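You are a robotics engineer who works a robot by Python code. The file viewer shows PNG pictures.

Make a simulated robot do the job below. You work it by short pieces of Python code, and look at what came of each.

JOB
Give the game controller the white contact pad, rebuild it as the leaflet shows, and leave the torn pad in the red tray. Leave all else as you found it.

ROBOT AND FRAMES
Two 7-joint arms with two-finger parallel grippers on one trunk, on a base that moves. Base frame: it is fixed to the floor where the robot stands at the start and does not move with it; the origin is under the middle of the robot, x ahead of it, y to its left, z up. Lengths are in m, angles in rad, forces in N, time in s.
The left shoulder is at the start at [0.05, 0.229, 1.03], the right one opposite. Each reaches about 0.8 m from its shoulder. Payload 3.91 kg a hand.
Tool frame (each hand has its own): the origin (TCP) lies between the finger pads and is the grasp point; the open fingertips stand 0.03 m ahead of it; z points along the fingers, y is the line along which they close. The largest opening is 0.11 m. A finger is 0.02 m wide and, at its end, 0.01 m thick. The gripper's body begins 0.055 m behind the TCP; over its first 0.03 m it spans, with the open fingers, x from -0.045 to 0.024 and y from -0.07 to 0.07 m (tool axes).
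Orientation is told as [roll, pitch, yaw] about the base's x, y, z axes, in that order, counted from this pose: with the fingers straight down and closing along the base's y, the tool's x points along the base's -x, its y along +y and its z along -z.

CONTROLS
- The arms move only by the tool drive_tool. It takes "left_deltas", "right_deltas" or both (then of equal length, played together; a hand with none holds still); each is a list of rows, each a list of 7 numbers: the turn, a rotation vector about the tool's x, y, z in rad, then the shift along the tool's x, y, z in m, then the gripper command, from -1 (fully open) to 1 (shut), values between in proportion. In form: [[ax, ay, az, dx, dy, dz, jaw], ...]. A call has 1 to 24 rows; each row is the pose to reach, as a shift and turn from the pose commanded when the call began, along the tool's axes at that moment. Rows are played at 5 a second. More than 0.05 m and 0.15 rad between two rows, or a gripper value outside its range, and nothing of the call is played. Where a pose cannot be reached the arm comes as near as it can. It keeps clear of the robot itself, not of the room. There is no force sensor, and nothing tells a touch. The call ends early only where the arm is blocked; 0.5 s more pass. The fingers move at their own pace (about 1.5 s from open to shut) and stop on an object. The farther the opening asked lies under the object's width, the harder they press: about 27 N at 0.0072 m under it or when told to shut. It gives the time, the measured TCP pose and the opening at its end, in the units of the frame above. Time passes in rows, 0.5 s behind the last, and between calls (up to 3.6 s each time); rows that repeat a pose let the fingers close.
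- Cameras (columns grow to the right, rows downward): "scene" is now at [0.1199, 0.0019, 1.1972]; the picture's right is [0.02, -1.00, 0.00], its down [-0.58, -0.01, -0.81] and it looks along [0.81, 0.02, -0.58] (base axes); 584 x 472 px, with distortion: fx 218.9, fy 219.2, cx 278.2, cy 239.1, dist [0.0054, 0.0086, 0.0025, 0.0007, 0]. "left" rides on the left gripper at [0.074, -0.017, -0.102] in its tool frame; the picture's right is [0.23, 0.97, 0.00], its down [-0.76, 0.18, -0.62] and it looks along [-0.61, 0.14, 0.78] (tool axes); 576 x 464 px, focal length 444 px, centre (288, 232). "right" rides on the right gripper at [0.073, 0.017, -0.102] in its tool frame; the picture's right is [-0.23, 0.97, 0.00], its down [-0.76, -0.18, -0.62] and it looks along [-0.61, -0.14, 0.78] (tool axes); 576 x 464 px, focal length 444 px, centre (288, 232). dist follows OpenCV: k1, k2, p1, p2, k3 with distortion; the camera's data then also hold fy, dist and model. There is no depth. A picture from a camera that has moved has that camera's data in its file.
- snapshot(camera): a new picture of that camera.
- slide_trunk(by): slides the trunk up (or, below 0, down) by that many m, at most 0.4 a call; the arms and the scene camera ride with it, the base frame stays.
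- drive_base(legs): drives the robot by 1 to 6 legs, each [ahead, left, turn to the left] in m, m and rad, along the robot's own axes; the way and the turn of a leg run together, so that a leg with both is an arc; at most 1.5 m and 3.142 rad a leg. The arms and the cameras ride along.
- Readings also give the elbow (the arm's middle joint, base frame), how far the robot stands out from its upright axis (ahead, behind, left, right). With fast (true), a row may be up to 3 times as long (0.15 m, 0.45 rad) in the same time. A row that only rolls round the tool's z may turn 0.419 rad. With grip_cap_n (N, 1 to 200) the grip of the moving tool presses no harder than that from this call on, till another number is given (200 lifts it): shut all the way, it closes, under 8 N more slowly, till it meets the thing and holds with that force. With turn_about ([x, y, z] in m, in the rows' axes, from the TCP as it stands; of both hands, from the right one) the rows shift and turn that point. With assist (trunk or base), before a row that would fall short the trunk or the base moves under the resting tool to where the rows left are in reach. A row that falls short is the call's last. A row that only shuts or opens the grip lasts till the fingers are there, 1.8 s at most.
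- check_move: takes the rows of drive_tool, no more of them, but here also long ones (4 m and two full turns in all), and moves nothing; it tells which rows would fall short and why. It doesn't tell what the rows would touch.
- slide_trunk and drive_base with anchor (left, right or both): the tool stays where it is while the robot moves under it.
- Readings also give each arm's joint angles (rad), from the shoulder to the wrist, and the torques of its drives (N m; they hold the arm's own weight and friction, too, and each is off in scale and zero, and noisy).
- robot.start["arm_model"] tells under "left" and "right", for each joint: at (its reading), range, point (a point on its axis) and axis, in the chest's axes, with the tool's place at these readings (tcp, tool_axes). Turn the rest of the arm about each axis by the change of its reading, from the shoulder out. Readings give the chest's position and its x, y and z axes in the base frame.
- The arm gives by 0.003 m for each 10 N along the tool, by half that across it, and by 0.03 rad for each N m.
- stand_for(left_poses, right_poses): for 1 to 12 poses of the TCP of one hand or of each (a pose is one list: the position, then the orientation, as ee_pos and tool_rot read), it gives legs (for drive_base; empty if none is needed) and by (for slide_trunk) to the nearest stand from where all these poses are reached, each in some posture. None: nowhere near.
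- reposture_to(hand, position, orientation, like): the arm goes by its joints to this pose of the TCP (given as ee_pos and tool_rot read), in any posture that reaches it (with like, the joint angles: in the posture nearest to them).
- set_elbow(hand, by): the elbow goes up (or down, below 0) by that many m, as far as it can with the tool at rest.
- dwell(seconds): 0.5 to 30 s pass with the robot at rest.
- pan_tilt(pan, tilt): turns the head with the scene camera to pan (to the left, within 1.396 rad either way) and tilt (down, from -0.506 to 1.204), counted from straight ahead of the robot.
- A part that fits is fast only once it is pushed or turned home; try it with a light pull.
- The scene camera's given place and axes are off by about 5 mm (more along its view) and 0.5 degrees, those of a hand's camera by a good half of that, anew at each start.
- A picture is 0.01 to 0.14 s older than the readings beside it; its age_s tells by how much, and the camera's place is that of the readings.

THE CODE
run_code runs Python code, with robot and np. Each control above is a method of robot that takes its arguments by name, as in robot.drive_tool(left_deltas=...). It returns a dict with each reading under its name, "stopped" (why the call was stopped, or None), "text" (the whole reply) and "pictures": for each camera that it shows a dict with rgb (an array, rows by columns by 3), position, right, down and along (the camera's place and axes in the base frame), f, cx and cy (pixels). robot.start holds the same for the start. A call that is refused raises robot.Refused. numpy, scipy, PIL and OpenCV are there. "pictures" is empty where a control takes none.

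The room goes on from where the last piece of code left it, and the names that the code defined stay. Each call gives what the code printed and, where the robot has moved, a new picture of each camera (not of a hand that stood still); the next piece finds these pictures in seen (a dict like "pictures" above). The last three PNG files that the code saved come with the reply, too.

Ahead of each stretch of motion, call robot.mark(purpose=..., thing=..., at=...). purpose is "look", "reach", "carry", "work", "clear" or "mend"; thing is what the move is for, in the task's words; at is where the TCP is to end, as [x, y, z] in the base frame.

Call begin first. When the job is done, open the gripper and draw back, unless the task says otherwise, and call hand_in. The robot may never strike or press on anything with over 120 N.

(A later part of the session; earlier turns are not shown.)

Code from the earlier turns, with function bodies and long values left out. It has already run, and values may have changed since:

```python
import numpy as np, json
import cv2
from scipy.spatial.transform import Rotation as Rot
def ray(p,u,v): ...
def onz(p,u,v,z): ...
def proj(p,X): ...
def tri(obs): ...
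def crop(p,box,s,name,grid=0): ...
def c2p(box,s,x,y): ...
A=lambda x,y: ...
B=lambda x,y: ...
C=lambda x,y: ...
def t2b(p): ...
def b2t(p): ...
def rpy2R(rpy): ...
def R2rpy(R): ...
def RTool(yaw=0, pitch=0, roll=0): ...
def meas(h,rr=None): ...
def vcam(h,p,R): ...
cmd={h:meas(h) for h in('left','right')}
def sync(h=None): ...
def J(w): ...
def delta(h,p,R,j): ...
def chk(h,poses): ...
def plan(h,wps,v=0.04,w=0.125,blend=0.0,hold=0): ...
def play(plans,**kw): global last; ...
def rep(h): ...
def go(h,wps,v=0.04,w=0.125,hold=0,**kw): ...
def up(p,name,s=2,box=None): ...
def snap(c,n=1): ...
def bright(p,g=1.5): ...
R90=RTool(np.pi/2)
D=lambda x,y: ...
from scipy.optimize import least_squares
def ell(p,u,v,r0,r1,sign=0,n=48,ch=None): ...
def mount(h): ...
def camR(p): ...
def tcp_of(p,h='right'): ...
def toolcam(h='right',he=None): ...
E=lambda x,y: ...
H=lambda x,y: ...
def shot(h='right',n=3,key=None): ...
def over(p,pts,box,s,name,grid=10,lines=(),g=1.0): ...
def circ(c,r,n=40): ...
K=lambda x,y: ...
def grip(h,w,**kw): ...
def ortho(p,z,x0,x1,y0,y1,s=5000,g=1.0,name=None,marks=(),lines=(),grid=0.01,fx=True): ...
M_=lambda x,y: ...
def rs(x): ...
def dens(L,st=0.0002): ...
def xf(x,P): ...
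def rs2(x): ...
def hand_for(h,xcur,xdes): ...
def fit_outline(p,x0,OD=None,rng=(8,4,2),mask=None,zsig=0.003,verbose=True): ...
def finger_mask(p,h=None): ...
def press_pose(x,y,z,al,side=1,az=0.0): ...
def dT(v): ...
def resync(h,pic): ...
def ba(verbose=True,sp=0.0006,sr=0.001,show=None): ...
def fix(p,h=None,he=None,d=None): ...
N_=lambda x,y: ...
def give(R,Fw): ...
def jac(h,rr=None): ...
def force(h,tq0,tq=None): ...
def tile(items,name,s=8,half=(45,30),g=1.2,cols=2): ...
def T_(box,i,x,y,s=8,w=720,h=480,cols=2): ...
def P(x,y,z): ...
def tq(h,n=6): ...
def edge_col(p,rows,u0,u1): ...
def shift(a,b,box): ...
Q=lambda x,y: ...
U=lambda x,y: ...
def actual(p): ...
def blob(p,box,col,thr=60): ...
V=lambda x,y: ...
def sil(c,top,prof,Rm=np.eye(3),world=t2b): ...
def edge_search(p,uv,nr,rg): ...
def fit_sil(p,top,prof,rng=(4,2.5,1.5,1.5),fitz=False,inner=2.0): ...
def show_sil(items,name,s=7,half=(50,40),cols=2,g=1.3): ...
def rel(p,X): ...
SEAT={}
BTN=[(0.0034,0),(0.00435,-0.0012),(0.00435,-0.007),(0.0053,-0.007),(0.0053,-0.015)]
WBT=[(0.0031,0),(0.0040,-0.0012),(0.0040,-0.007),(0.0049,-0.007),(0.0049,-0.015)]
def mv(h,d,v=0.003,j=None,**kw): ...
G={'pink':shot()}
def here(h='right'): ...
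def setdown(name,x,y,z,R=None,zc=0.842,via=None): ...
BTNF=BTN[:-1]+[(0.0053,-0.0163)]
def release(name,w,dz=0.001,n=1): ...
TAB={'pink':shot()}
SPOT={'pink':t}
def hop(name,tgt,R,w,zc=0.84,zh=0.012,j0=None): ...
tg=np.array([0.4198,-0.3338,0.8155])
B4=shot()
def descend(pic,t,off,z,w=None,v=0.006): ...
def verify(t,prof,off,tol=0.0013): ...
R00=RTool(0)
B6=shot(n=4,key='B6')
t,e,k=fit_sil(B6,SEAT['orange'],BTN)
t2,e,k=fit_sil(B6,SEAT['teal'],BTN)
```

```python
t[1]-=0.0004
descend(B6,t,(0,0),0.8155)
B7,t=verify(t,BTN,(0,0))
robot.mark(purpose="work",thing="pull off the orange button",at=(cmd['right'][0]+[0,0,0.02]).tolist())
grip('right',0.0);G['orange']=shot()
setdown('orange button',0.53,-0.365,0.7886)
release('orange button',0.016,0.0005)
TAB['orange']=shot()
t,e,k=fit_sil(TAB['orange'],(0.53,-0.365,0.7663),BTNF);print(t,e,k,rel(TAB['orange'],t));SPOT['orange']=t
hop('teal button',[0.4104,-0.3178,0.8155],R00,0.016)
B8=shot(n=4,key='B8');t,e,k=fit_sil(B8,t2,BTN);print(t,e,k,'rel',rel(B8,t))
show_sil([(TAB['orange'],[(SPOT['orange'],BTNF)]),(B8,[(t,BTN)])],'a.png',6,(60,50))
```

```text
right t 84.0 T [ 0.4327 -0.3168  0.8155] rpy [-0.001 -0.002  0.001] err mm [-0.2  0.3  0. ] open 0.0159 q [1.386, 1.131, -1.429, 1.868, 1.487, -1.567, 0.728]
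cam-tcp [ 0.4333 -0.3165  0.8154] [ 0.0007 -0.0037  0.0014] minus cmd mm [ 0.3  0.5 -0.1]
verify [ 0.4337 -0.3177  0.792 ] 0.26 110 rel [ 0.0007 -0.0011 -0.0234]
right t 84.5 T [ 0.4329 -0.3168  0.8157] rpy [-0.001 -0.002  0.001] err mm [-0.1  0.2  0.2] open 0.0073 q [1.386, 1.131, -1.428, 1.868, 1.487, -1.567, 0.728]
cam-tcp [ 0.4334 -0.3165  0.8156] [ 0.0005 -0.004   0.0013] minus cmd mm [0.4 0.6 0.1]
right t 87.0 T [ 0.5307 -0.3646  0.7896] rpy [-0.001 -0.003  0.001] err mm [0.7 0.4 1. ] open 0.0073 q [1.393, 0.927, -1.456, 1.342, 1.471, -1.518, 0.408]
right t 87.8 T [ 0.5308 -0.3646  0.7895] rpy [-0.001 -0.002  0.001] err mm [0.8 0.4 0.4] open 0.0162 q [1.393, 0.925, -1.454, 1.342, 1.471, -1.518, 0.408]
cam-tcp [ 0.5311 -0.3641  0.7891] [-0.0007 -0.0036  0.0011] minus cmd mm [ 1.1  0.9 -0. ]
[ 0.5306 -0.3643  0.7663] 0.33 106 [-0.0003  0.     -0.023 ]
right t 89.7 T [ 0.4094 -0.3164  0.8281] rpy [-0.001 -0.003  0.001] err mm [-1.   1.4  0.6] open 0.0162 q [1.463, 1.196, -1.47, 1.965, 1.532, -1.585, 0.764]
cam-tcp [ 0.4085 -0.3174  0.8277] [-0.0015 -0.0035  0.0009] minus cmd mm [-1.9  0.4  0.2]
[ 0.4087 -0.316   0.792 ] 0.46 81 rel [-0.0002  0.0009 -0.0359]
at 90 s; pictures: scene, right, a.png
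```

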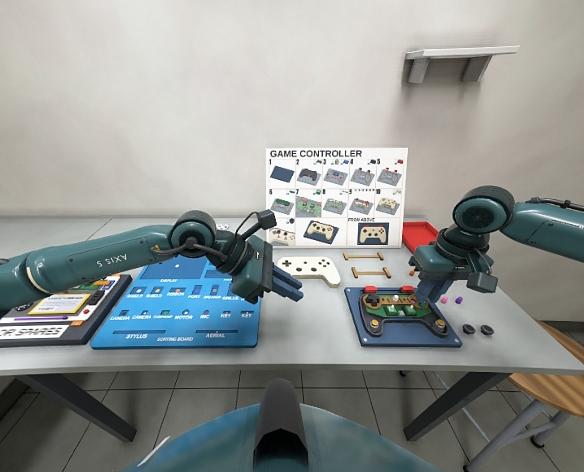

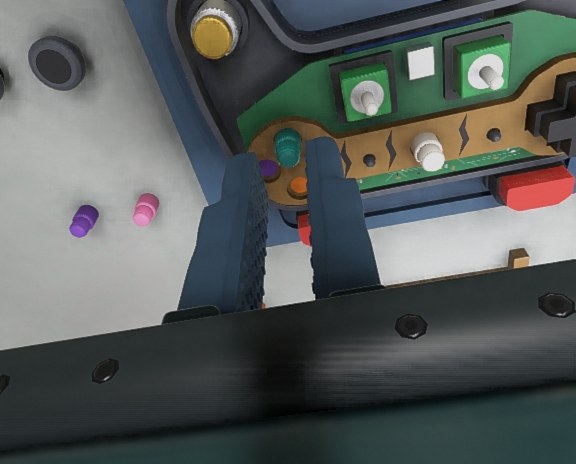

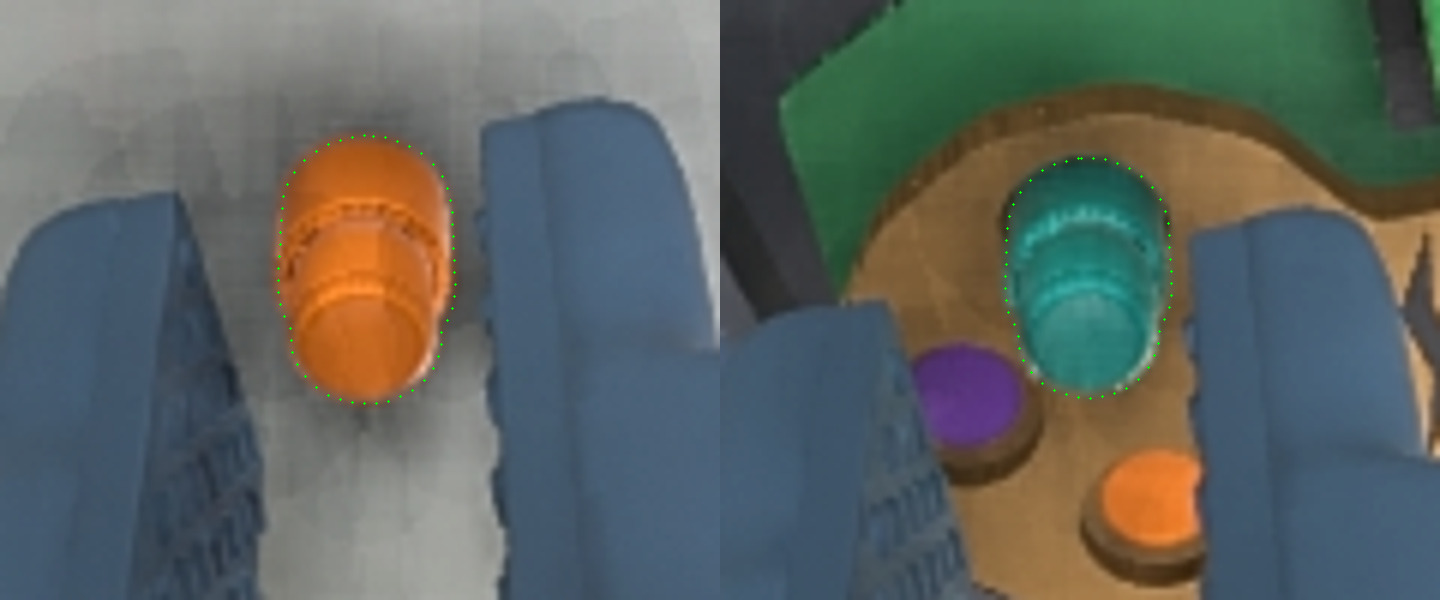

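```python
t[1]-=0.0005
descend(B8,t,(0,0),0.8155)
B9,t=verify(t,BTN,(0,0))
robot.mark(purpose="work",thing="pull off the teal button",at=(cmd['right'][0]+[0,0,0.02]).tolist())
grip('right',0.0);G['teal']=shot()
setdown('teal button',0.497,-0.365,0.7886)
release('teal button',0.016,0.0005)
TAB['teal']=shot()
t,e,k=fit_sil(TAB['teal'],(0.497,-0.365,0.7663),BTNF);print(t,e,k,rel(TAB['teal'],t));SPOT['teal']=t
hop('white button',[0.4242,-0.2648,0.8155],R90,0.015)
B10=shot(n=4,key='B10');t,e,k=fit_sil(B10,SEAT['white']+[0.001,0,0],WBT);print(t,e,k,'rel',rel(B10,t))
show_sil([(TAB['teal'],[(SPOT['teal'],BTNF)]),(B10,[(t,WBT)])],'a.png',6,(60,50),g=1.1)
```

```text
right t 90.8 T [ 0.4093 -0.3173  0.817 ] rpy [-0.001 -0.002  0.001] err mm [-0.9  0.2  1.5] open 0.0162 q [1.438, 1.192, -1.478, 1.963, 1.511, -1.559, 0.766]
cam-tcp [ 0.4089 -0.3171  0.8156] [-0.0007 -0.0034  0.0011] minus cmd mm [-1.3  0.4  0.1]
verify [ 0.4096 -0.3174  0.792 ] 0.32 110 rel [ 0.0005 -0.0002 -0.0243]
right t 91.6 T [ 0.4094 -0.3172  0.817 ] rpy [-0.001 -0.002  0.001] err mm [-0.8  0.2  1.5] open 0.0071 q [1.438, 1.192, -1.478, 1.963, 1.511, -1.559, 0.766]
cam-tcp [ 0.409  -0.317   0.8156] [-0.0008 -0.0035  0.001 ] minus cmd mm [-1.2  0.5  0.1]
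right t 94.0 T [ 0.4979 -0.3643  0.7891] rpy [-0.001 -0.003  0.001] err mm [0.9 0.7 0.5] open 0.0071 q [1.384, 1.03, -1.454, 1.513, 1.477, -1.52, 0.478]
right t 94.8 T [ 0.4979 -0.3642  0.789 ] rpy [ 0.001 -0.002 -0.   ] err mm [ 0.9  0.8 -0.1] open 0.016 q [1.384, 1.03, -1.454, 1.515, 1.477, -1.52, 0.478]
cam-tcp [ 0.4967 -0.3653  0.788 ] [-0.0007 -0.0025 -0.0008] minus cmd mm [-0.3 -0.3 -1.1]
[ 0.4973 -0.3652  0.7663] 0.58 114 [-0.     -0.0005 -0.0222]
right t 98.8 T [ 0.4248 -0.2636  0.8286] rpy [-0.003  0.003  1.57 ] err mm [0.6 1.2 1.1] open 0.0153 q [1.443, 1.035, -1.443, 1.941, 1.515, -1.611, -0.67]
cam-tcp [ 0.4246 -0.2649  0.8283] [-0.0016  0.0023  1.5682] minus cmd mm [ 0.4 -0.1  0.8]
[ 0.4242 -0.2645  0.792 ] 0.44 74 rel [-0.0005 -0.0002 -0.0364]
at 99 s; pictures: scene, right, a.png
```

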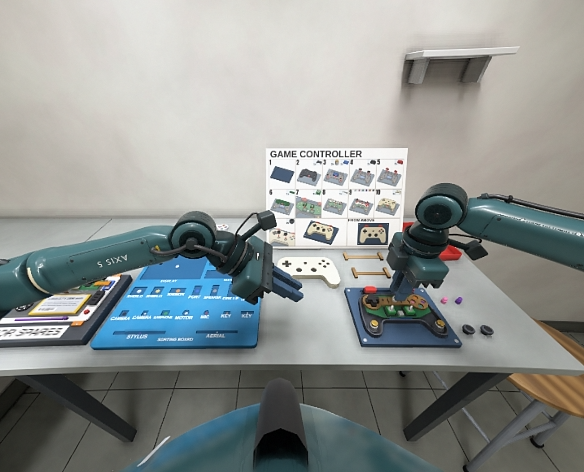

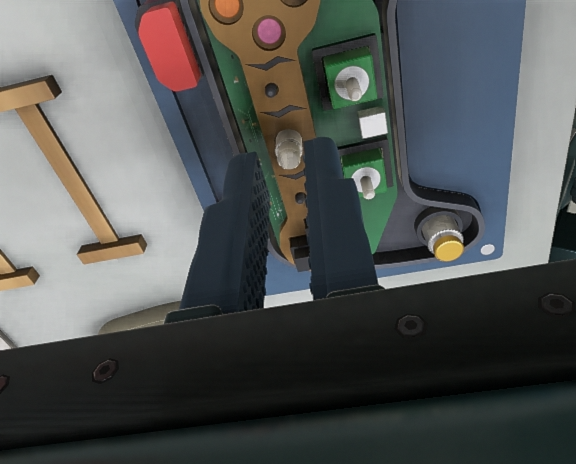

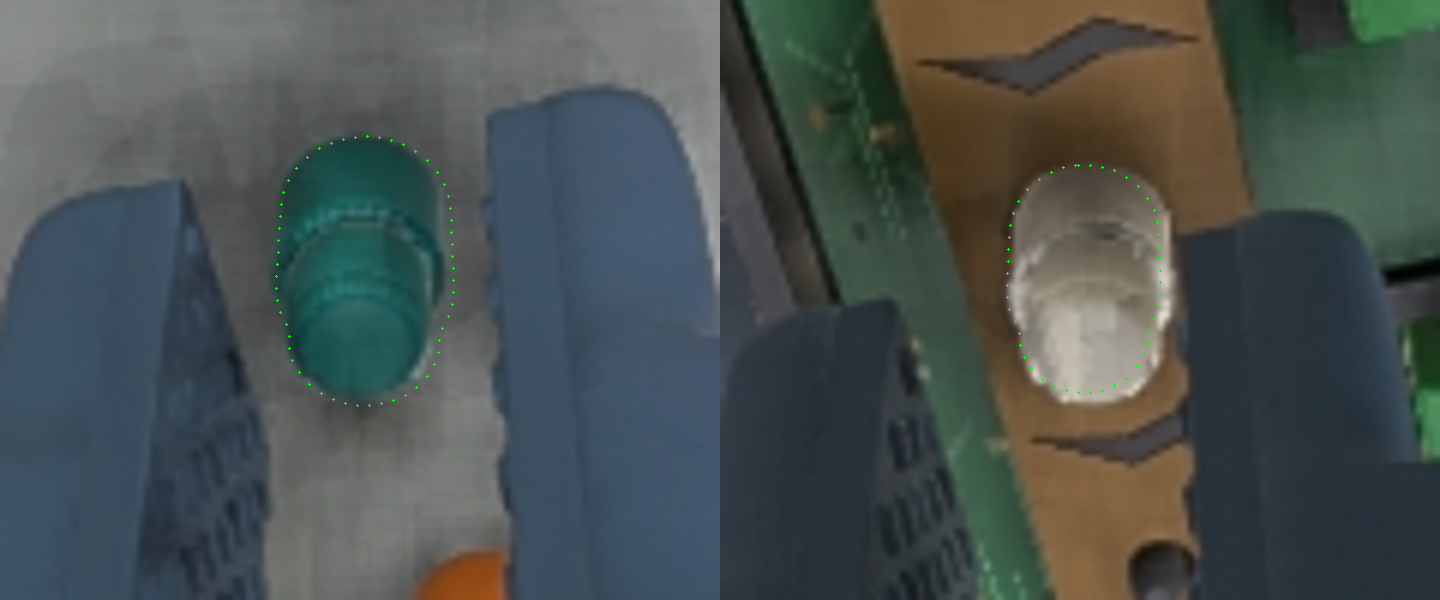

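```python
BTN=[(0.0033,0),(0.0042,-0.0012),(0.0042,-0.007),(0.0051,-0.007),(0.0051,-0.015)];BTNF=BTN[:-1]+[(0.0051,-0.0163)]
t,e,k=fit_sil(B10,t,BTN);print(t,e,rel(B10,t))
descend(B10,t,(0,0),0.8155,0.016)
B11,t=verify(t,BTN,(0,0))
robot.mark(purpose="work",thing="pull off the white button",at=(cmd['right'][0]+[0,0,0.02]).tolist())
grip('right',0.0);G['white']=shot()
setdown('white button',0.435,-0.14,0.7886,zc=0.846)
release('white button',0.016,0.0005)
TAB['white']=shot()
t,e,k=fit_sil(TAB['white'],(0.435,-0.14,0.7663),BTNF);print(t,e,k,rel(TAB['white'],t));SPOT['white']=t
hop('D-pad',[0.4212,-0.2128,0.8155],R90,0.038,zc=0.842,zh=0.016)
B12=shot(n=4,key='B12')
show_sil([(TAB['white'],[(SPOT['white'],BTNF)])],'a.png',6,(60,50),g=1.1)
crop(bright(B12,1.4),(210,60,370,220),7,'b.png',10)
```

```text
[ 0.4241 -0.2639  0.792 ] 0.47 [-0.0006  0.0003 -0.0364]
right t 99.8 T [ 0.4227 -0.2634  0.8169] rpy [-0.003  0.001  1.568] err mm [-0.9  1.1  1.4] open 0.0153 q [1.419, 1.037, -1.454, 1.943, 1.492, -1.587, -0.668]
cam-tcp [ 0.4228 -0.2637  0.8152] [-0.0023  0.0009  1.568 ] minus cmd mm [-0.8  0.8 -0.3]
verify [ 0.423  -0.2642  0.792 ] 0.6 100 rel [ 0.0003 -0.0007 -0.024 ]
right t 100.3 T [ 0.4228 -0.2633  0.8168] rpy [-0.003  0.001  1.568] err mm [-0.8  1.1  1.3] open 0.007 q [1.419, 1.037, -1.454, 1.943, 1.492, -1.585, -0.668]
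cam-tcp [ 0.4228 -0.2637  0.8152] [-0.0023  0.0009  1.5681] minus cmd mm [-0.8  0.8 -0.3]
right t 103.0 T [ 0.436  -0.1395  0.79  ] rpy [-0.003  0.001  1.568] err mm [1.  0.5 1.4] open 0.0069 q [1.396, 0.674, -1.506, 1.848, 1.424, -1.566, -0.4]
right t 103.8 T [ 0.4358 -0.1395  0.7899] rpy [-0.005  0.001  1.568] err mm [0.8 0.5 0.8] open 0.0162 q [1.395, 0.675, -1.506, 1.85, 1.424, -1.564, -0.398]
cam-tcp [ 0.434  -0.1389  0.7888] [-0.0028 -0.0001  1.5665] minus cmd mm [-1.   1.1 -0.3]
[ 0.4351 -0.1394  0.7663] 0.25 111 [ 0.0002 -0.0002 -0.023 ]
right t 105.8 T [ 0.4217 -0.2124  0.8325] rpy [-0.001 -0.001  1.572] err mm [0.5 0.4 1. ] open 0.0377 q [1.44, 0.908, -1.44, 1.962, 1.504, -1.625, -0.529]
cam-tcp [ 0.4205 -0.2118  0.8313] [-0.0018 -0.0014  1.5722] minus cmd mm [-0.7  1.  -0.2]
at 106 s; pictures: scene, right, a.png, b.png
```

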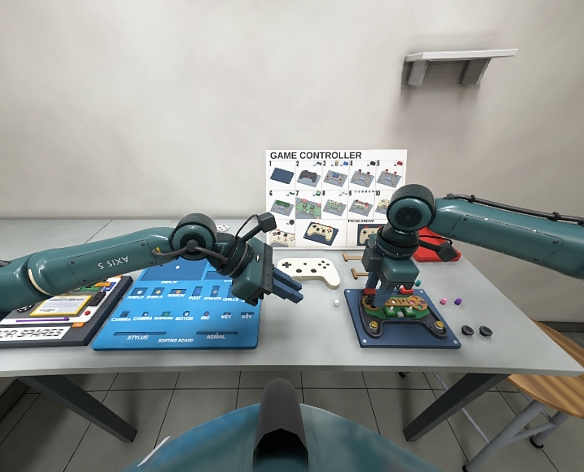

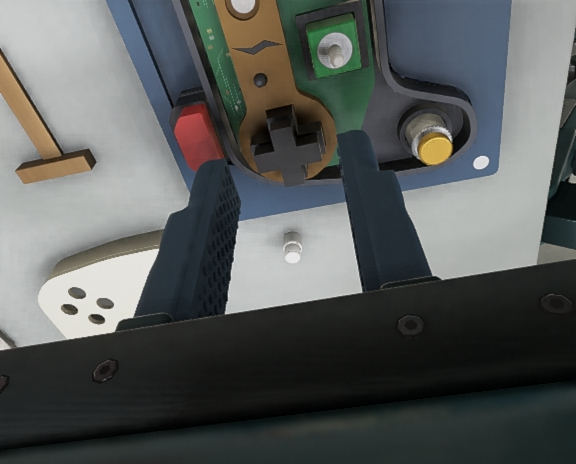

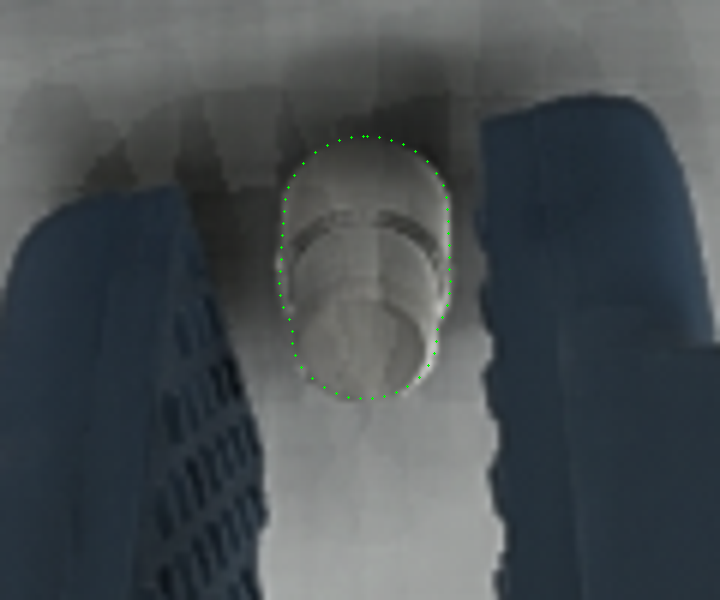

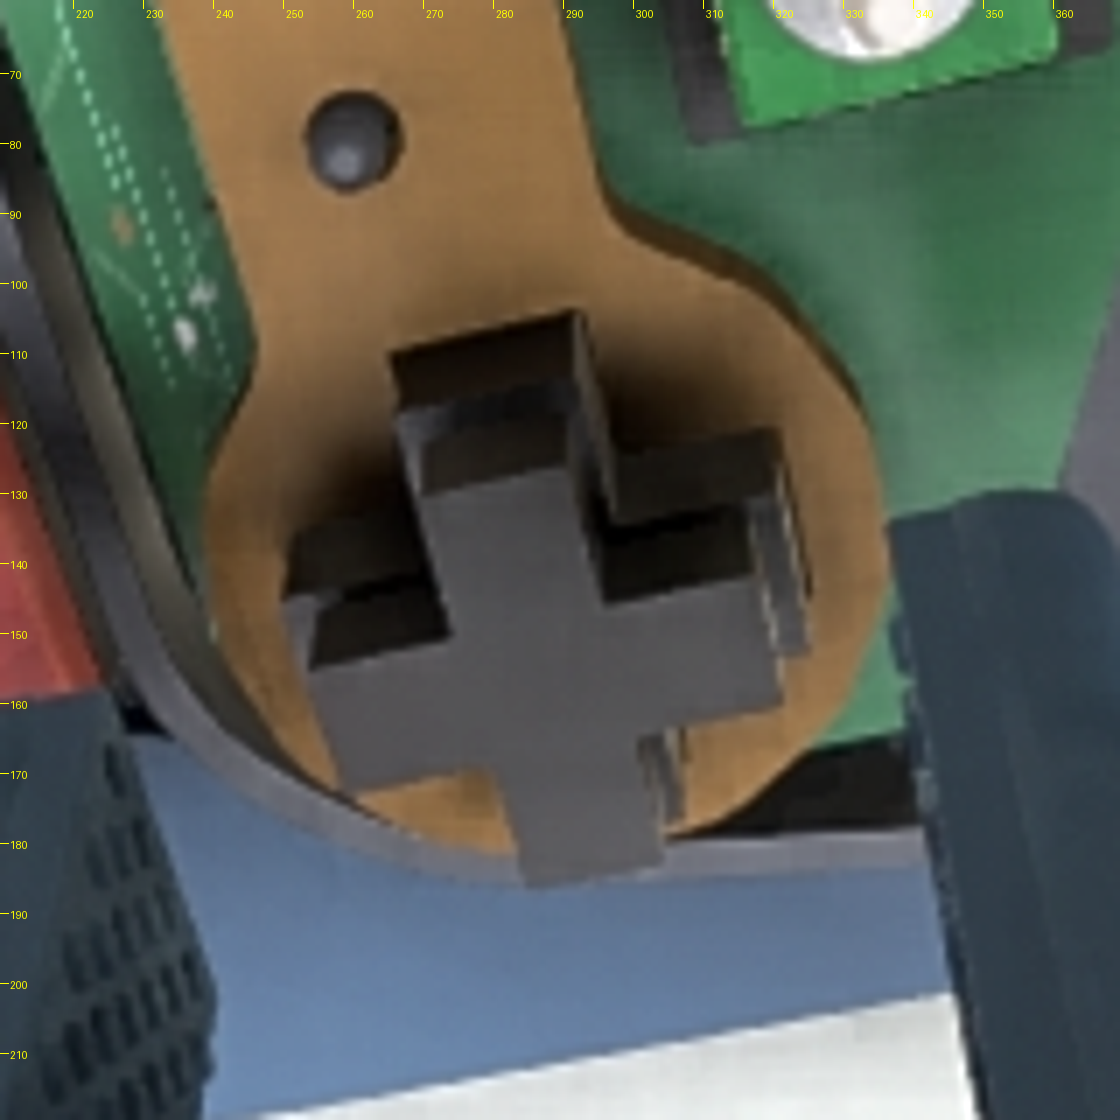

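```python
def cross(a,b,z=0): return np.array([(b,-a,z),(-b,-a,z),(-b,-b,z),(-a,-b,z),(-a,b,z),(-b,b,z),(-b,a,z),(b,a,z),(b,b,z),(a,b,z),(a,-b,z),(b,-b,z)])
W_=lambda x,y:c2p((210,60),7,x,y)
c=fix(B12);cs=np.array([b2t(onz(c,*W_(*q),0.792)) for q in [(423,494),(568,465),(605,605),(753,575),(783,705),(640,735),(664,861),(526,888),(492,769),(347,792),(310,670),(453,637)]])
def place(Pm,x): return np.asarray(Pm)@Rot.from_euler('z',x[2]).as_matrix().T+[x[0],x[1],0]
s=least_squares(lambda x:(place(cross(x[3],x[4],0.792),x)-cs)[:,:2].ravel(),[0.42,-0.21,0,0.0125,0.004]);print(s.x,np.abs(s.fun).max())
DP=s.x.copy();t=np.array([DP[0],DP[1],0.792]);print(rel(B12,t))
def fit_poly(p,Pm,x0,rng=(3,2,1.5),sel=None,closed=True):
    c=fix(p);x=np.array(x0,float);fm=cv2.erode(finger_mask(p).astype(np.uint8),np.ones((5,5),np.uint8))>0
    D_=np.vstack([dens(np.vstack([q,q[:1]]) if closed else q,0.0005) for q in Pm]) if isinstance(Pm,list) else dens(np.vstack([Pm,Pm[:1]]),0.0005)
    for rg in rng:
        uv=proj(c,t2b(place(D_,x)));tg=np.gradient(uv,axis=0);ln=np.linalg.norm(tg,axis=1);tg/=ln[:,None]+1e-9;nr=np.c_[-tg[:,1],tg[:,0]]
        ok=(uv[:,0]>3)&(uv[:,0]<572)&(uv[:,1]>3)&(uv[:,1]<340)&(ln<3*np.median(ln));ok[ok]&=~fm[uv[ok,1].astype(int),uv[ok,0].astype(int)]
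        if sel is not None: ok&=sel(D_)
        d,g=edge_search(p,uv[ok],nr[ok],rg);w=np.minimum(g/np.median(g),1.3);tgt=uv[ok]+d[:,None]*nr[ok]
        s=least_squares(lambda y:((proj(c,t2b(place(D_[ok],y)))-tgt)*nr[ok]).sum(1)*w,x,x_scale=[.001,.001,.02],loss='cauchy',f_scale=0.5);x=s.x
    return x,round(float(np.median(np.abs(s.fun))),2),int(ok.sum())
DPT=cross(DP[3],DP[4],0.792)
descend(B12,t,(0,0),0.8155,0.033)
B13=shot();x,e,k=fit_poly(B13,DPT,DP[:3]);print(x,e,k,rel(B13,[*x[:2],0.792]))
assert np.abs(rel(B13,[*x[:2],0.792])[:2]).max()<0.0015
robot.mark(purpose="work",thing="pull off the D-pad",at=(cmd['right'][0]+[0,0,0.02]).tolist())
grip('right',0.0);G['dpad']=shot()
mv('right',(0,0,0.005),0.002);B14=shot()
for n,box in dict(dot=(480,165,520,205),pin=(245,85,275,115),motor=(425,130,480,200),dp=(268,160,300,200)).items(): print(n,shift(G['dpad'],B14,box))
tile([(G['dpad'],(283,150)),(B14,(283,150))],'a.png',5,(72,70),1.4)
```

```text
[ 0.4207 -0.2109 -0.0022  0.0122  0.004 ] 0.0003172335646591251
[-0.0004  0.0012 -0.0399]
right t 107.1 T [ 0.4204 -0.2101  0.8161] rpy [-0.001 -0.001  1.572] err mm [-0.4  1.5  0.6] open 0.0326 q [1.408, 0.904, -1.454, 1.96, 1.473, -1.595, -0.527]
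cam-tcp [ 0.4205 -0.2112  0.8145] [-0.0021 -0.002   1.5725] minus cmd mm [-0.4  0.4 -1. ]
[ 0.4197 -0.2117  0.0086] 0.21 196 [-0.0007 -0.001  -0.0233]
right t 107.6 T [ 0.4207 -0.2103  0.8159] rpy [-0.001 -0.001  1.572] err mm [-0.1  1.3  0.4] open 0.0237 q [1.408, 0.904, -1.454, 1.96, 1.473, -1.595, -0.527]
cam-tcp [ 0.4207 -0.2113  0.8143] [-0.0023 -0.002   1.5722] minus cmd mm [-0.1  0.3 -1.2]
right t 108.7 T [ 0.4201 -0.2122  0.8211] rpy [-0.001 -0.001  1.572] err mm [-0.8 -0.7  0.6] open 0.0237 q [1.417, 0.906, -1.449, 1.96, 1.482, -1.606, -0.527]
cam-tcp [ 0.4201 -0.2117  0.8203] [-0.0018 -0.0009  1.5731] minus cmd mm [-0.7 -0.1 -0.2]
dot (array([-3.77, -5.5 ], dtype=float32), 0.996)
pin (array([ 1.15, -5.45], dtype=float32), 0.907)
motor (array([-3.42, -5.92], dtype=float32), 0.984)
dp (array([-0.17, -0.54], dtype=float32), 0.973)
(211, 80, 355, 220)
(211, 80, 355, 220)
at 109 s; pictures: scene, right, a.png
```

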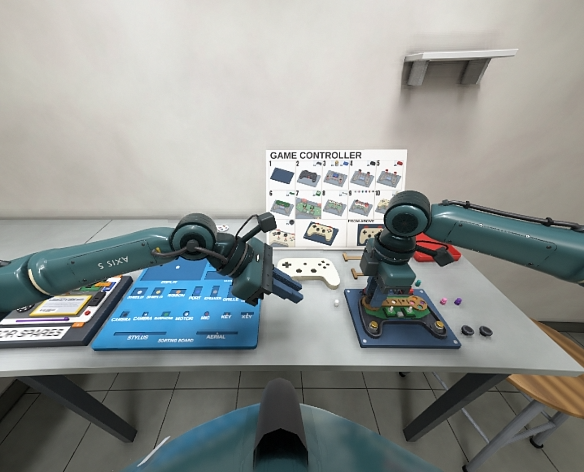

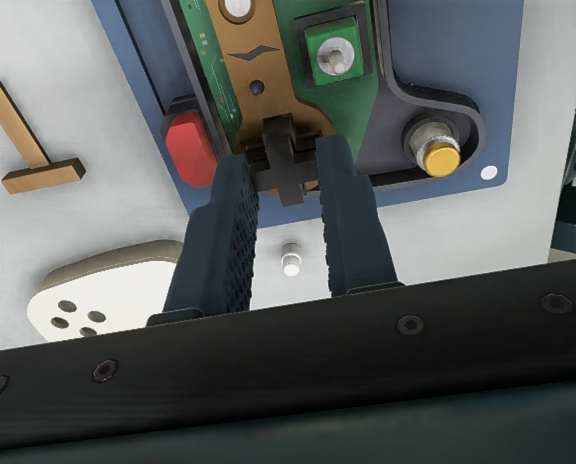

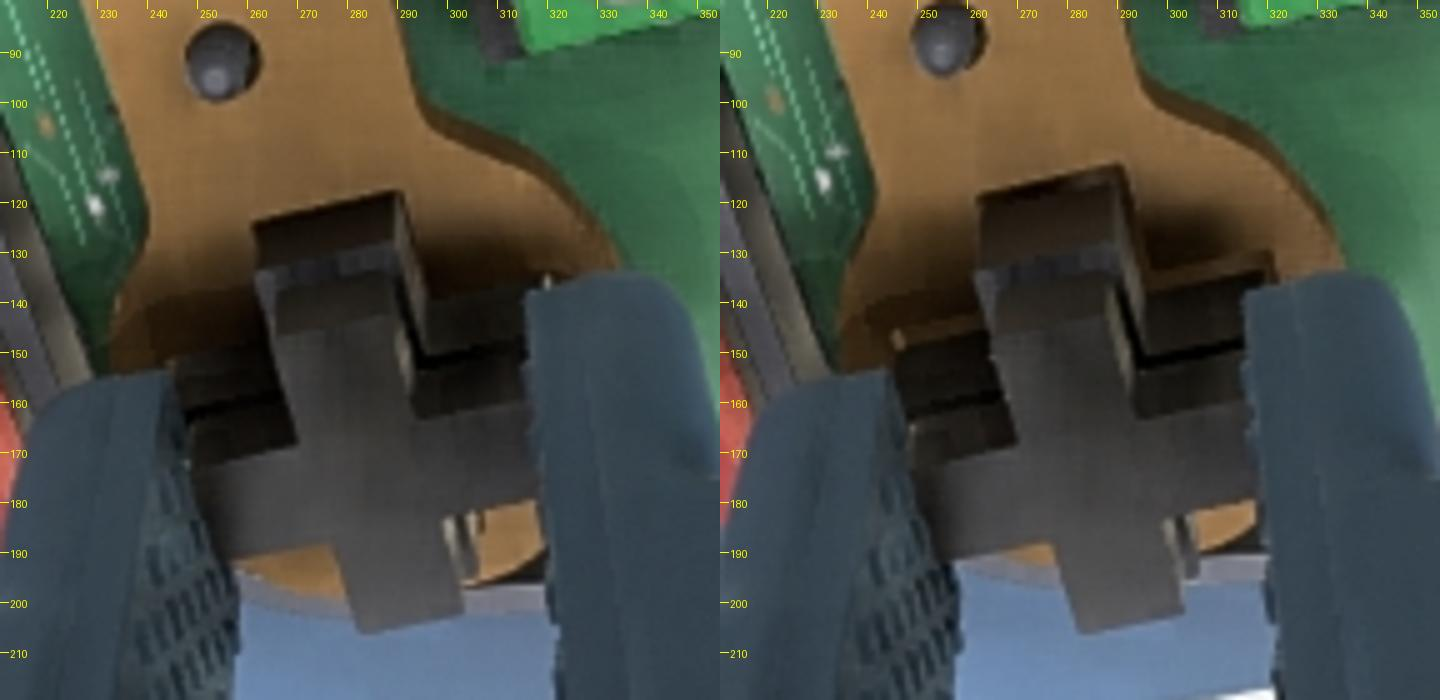

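```python
setdown('D-pad',0.368,-0.135,0.7888,zc=0.842)
release('D-pad',0.036,0.0005)
TAB['dpad']=shot()
x,e,k=fit_poly(TAB['dpad'],cross(DP[3],DP[4],0.7663),[0.368,-0.135,0]);print(x,e,k,rel(TAB['dpad'],[*x[:2],0.7663]));SPOT['dpad']=x
hop('torn pad',[0.423,-0.275,0.805],R90,0.05,zc=0.855,zh=0.045)
C1=shot(n=4,key='C1')
crop(bright(C1,1.3),(130,0,450,290),4,'a.png',20)
ortho(B8,0.7775,0.37,0.48,-0.35,-0.18,s=8000,name='b.png',grid=0.005,g=1.2)
```

```text
right t 111.1 T [ 0.3699 -0.1334  0.7892] rpy [-0.003 -0.001  1.572] err mm [1.9 1.6 0.4] open 0.0237 q [1.358, 0.738, -1.515, 2.103, 1.389, -1.574, -0.215]
right t 111.9 T [ 0.3698 -0.1336  0.7892] rpy [-0.001 -0.001  1.572] err mm [ 1.8  1.4 -0.1] open 0.0356 q [1.358, 0.738, -1.515, 2.103, 1.389, -1.574, -0.215]
cam-tcp [ 0.3681 -0.135   0.7888] [-0.0022 -0.0007  1.5722] minus cmd mm [ 0.1  0.  -0.5]
[ 0.3689 -0.1357  0.0092] 0.18 196 [-0.     -0.0014 -0.0227]
right t 114.4 T [ 0.4237 -0.2757  0.8506] rpy [-0.001 -0.001  1.566] err mm [ 0.7 -0.7  0.6] open 0.0502 q [1.454, 1.061, -1.396, 1.939, 1.541, -1.656, -0.698]
cam-tcp [ 0.4225 -0.2751  0.8489] [-0.0021 -0.002   1.5668] minus cmd mm [-0.5 -0.1 -1.1]
at 114 s; pictures: scene, right, a.png, b.png
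```

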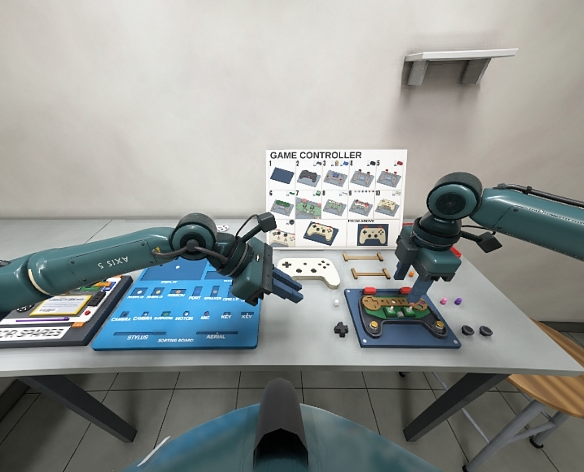

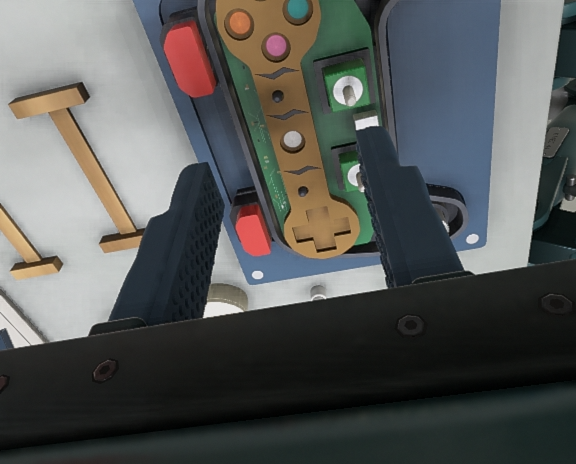

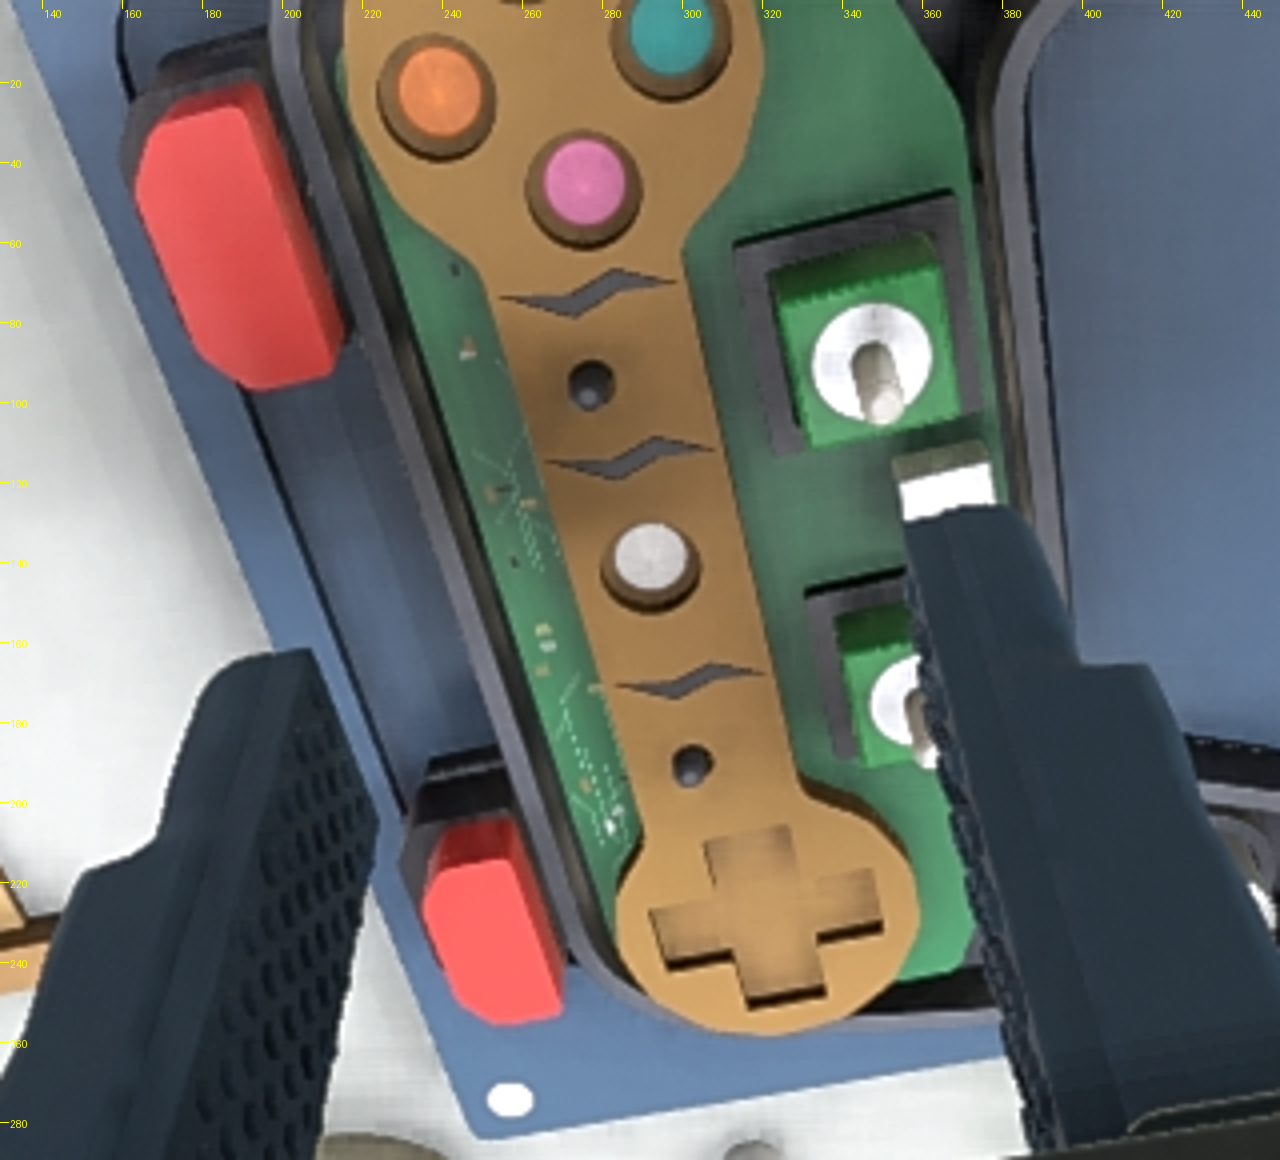

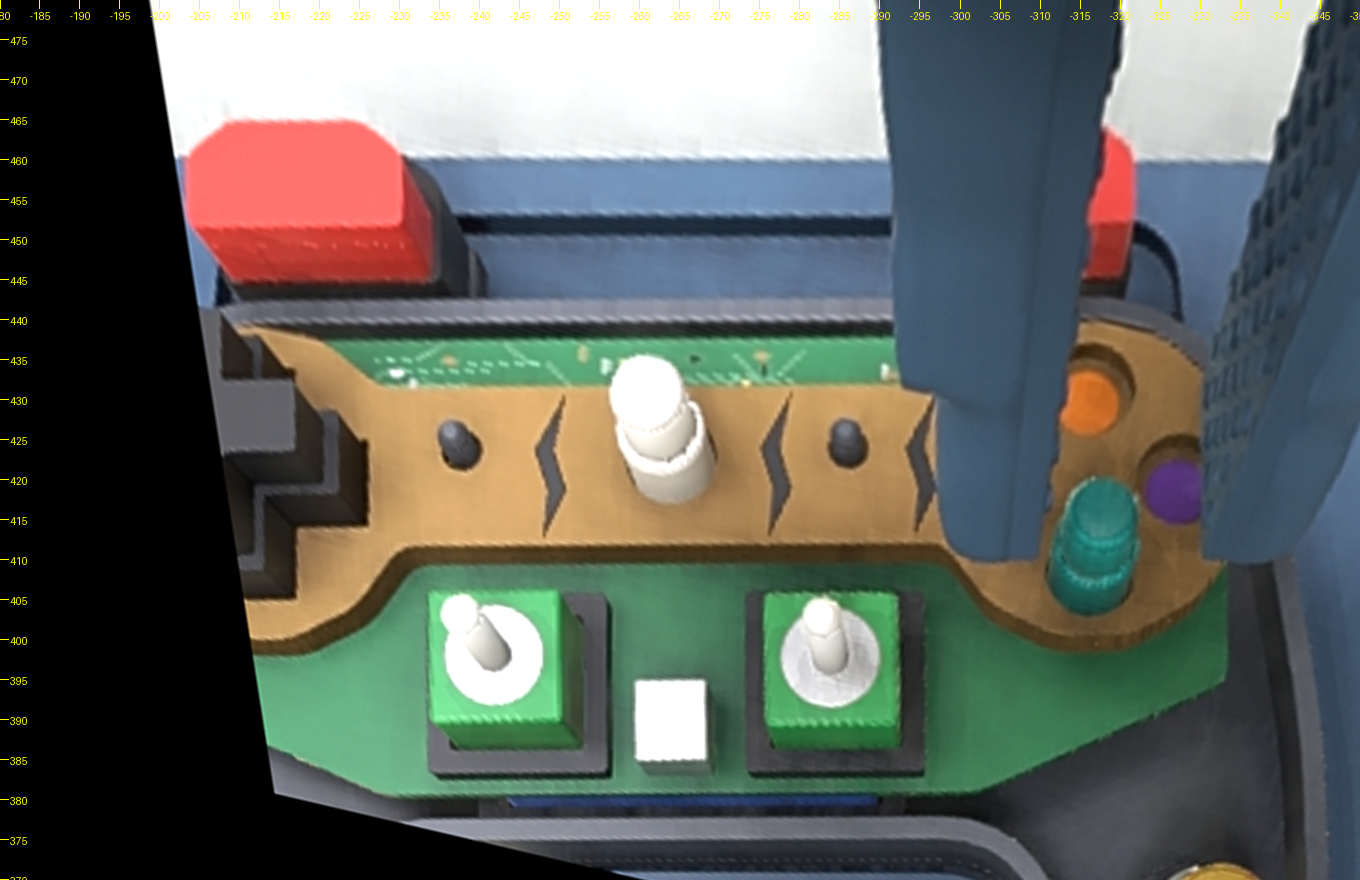

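```python
crop(bright(B8,1.1),(325,25,525,185),7,'a.png',10)
crop(bright(C1,1.3),(235,35,395,205),7,'b.png',10)
```

```text
at 114 s; pictures: a.png, b.png
```

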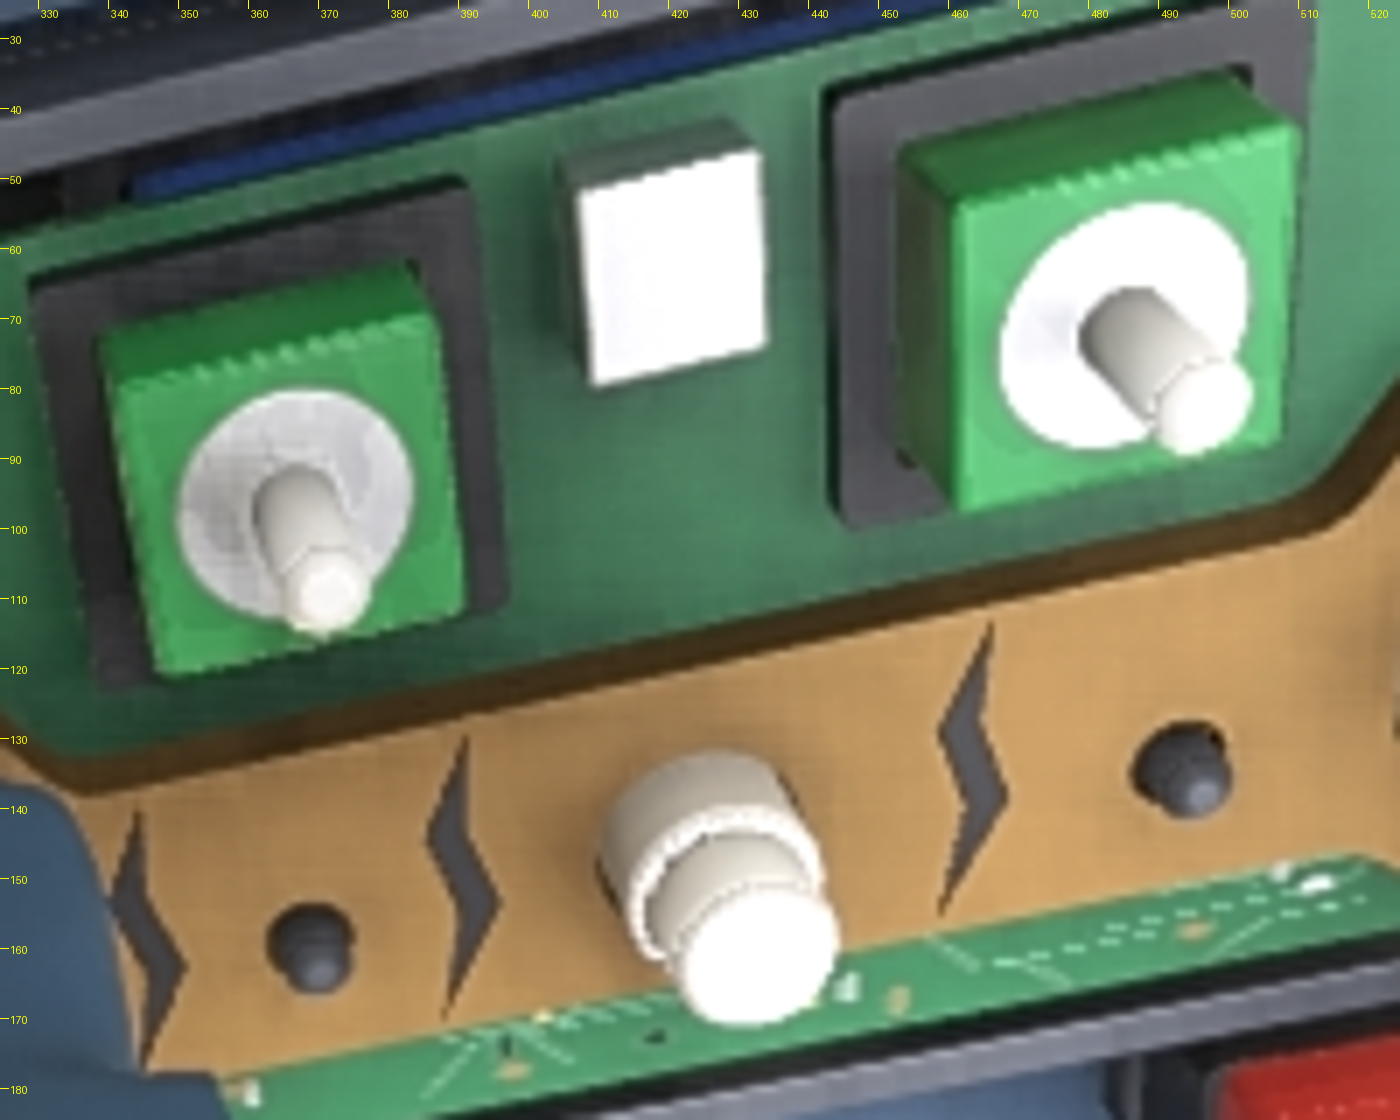

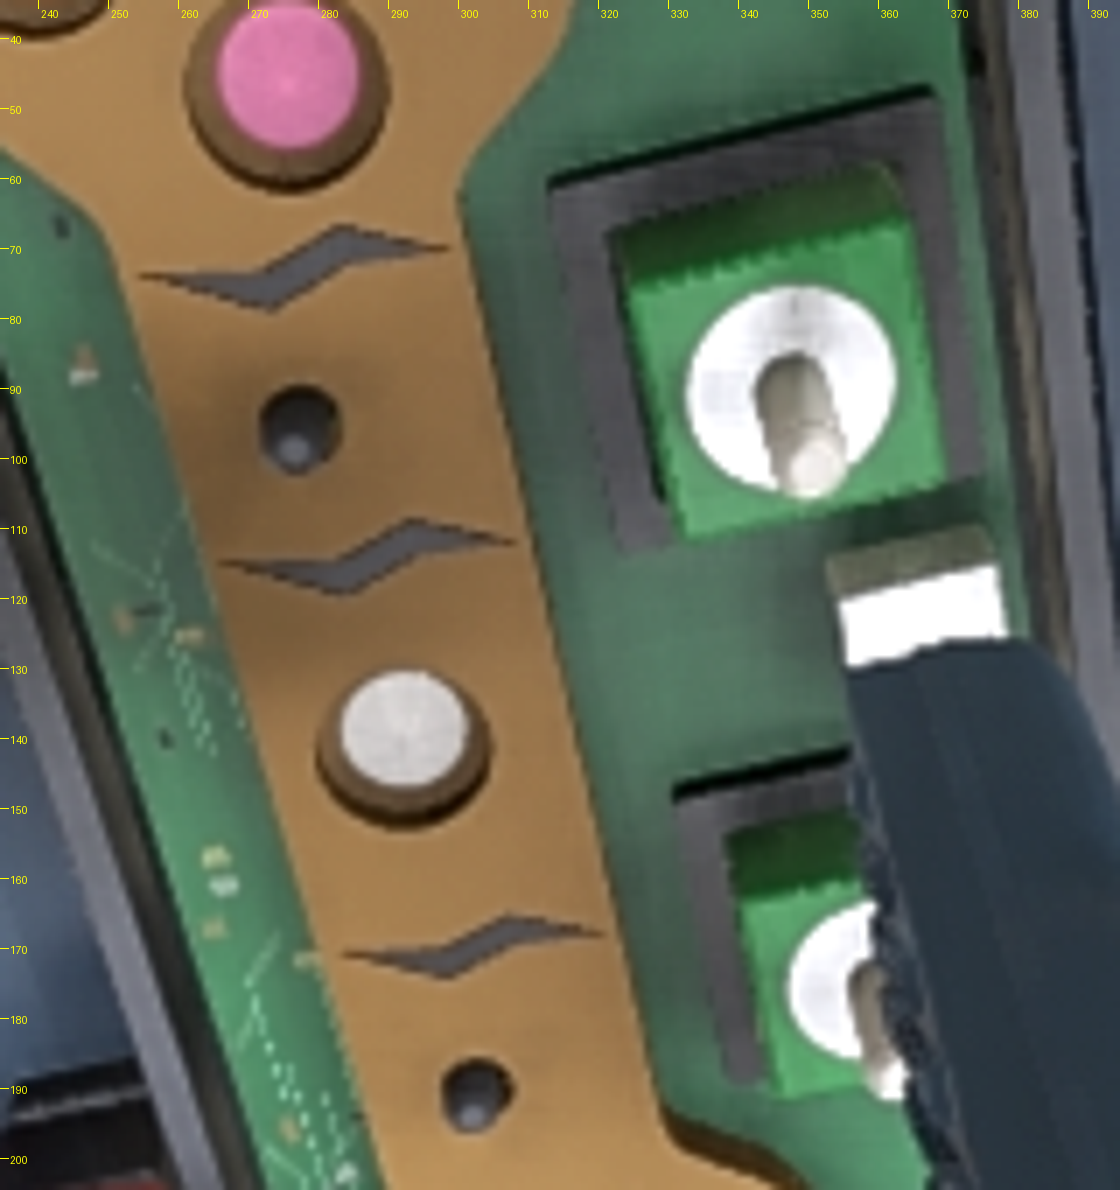

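```python
a8=lambda x,y:c2p((325,25),7,x,y);a1=lambda x,y:c2p((235,35),7,x,y)
M2={'tear2a':((424,837),(412,518)),'tear2b':((501,902),(345,597)),'tear3a':((938,733),(511,913)),'tear3b':((1009,798),(447,980)),'tear1b':((187,967),(270,312)),
'brd1':((655,1035),(165,738)),'brd2':((898,1000),(214,928)),'brd3':((1195,930),(290,1130)),'brd4':((513,1070),(124,622)),
'pinR':((319,973),(294,449)),'pinL':((1200,797),(467,1111)),
'frR_FR':((26,293),(936,98)),'frR_BR':((98,692),(548,192)),'frR_BL':((512,603),(622,558)),'frL_BR':((845,533),(673,807)),
'modR_BR':((160,677),(627,287)),'modR_BL':((467,612),(688,541)),'modL_BR':((958,513),(740,898)),
'connBR':((594,387),(839,598)),'connFR':((578,193),(998,564)),'discR':((296,505),(791,388)),'postR':((326,596),(814,470))}
FE={}
for n,(a,b) in M2.items():
    X,e=tri([(fix(B8),*a8(*a)),(fix(C1),*a1(*b))]);FE[n]=b2t(X);print(n,FE[n],round(e[0]*1000,2))
ortho(C1,0.7775,0.37,0.48,-0.35,-0.18,s=8000,name='b.png',grid=0.005,g=1.2)
```

```text
tear2a [ 0.4191 -0.2788  0.777 ] 0.02
tear2b [ 0.4243 -0.2749  0.7771] 0.08
tear3a [ 0.4188 -0.2507  0.7775] 0.01
tear3b [ 0.4241 -0.2466  0.7772] 0.12
tear1b [ 0.4243 -0.2931  0.7771] 0.01
brd1 [ 0.4388 -0.2657  0.7718] 0.07
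brd2 [ 0.4393 -0.2513  0.7723] 0.06
brd3 [ 0.4383 -0.2341  0.7725] 0.1
brd4 [ 0.439  -0.2744  0.7723] 0.08
pinR [ 0.4247 -0.2859  0.78  ] 0.0
pinL [ 0.4248 -0.2373  0.7796] 0.09
frR_FR [ 0.3847 -0.2955  0.7749] 0.11
frR_BR [ 0.4072 -0.2954  0.7749] 0.04
frR_BL [ 0.4071 -0.2726  0.7752] 0.1
frL_BR [ 0.407  -0.2549  0.7755] 0.09
modR_BR [ 0.4036 -0.292   0.7826] 0.32
modR_BL [ 0.403  -0.2763  0.7834] 0.04
modL_BR [ 0.4038 -0.2512  0.7824] 0.02
connBR [ 0.3946 -0.2683  0.7786] 0.07
connFR [ 0.3848 -0.2684  0.7786] 0.05
discR [ 0.3956 -0.284   0.783 ] 0.14
postR [ 0.3955 -0.2841  0.7946] 0.3
at 114 s; pictures: b.png
```

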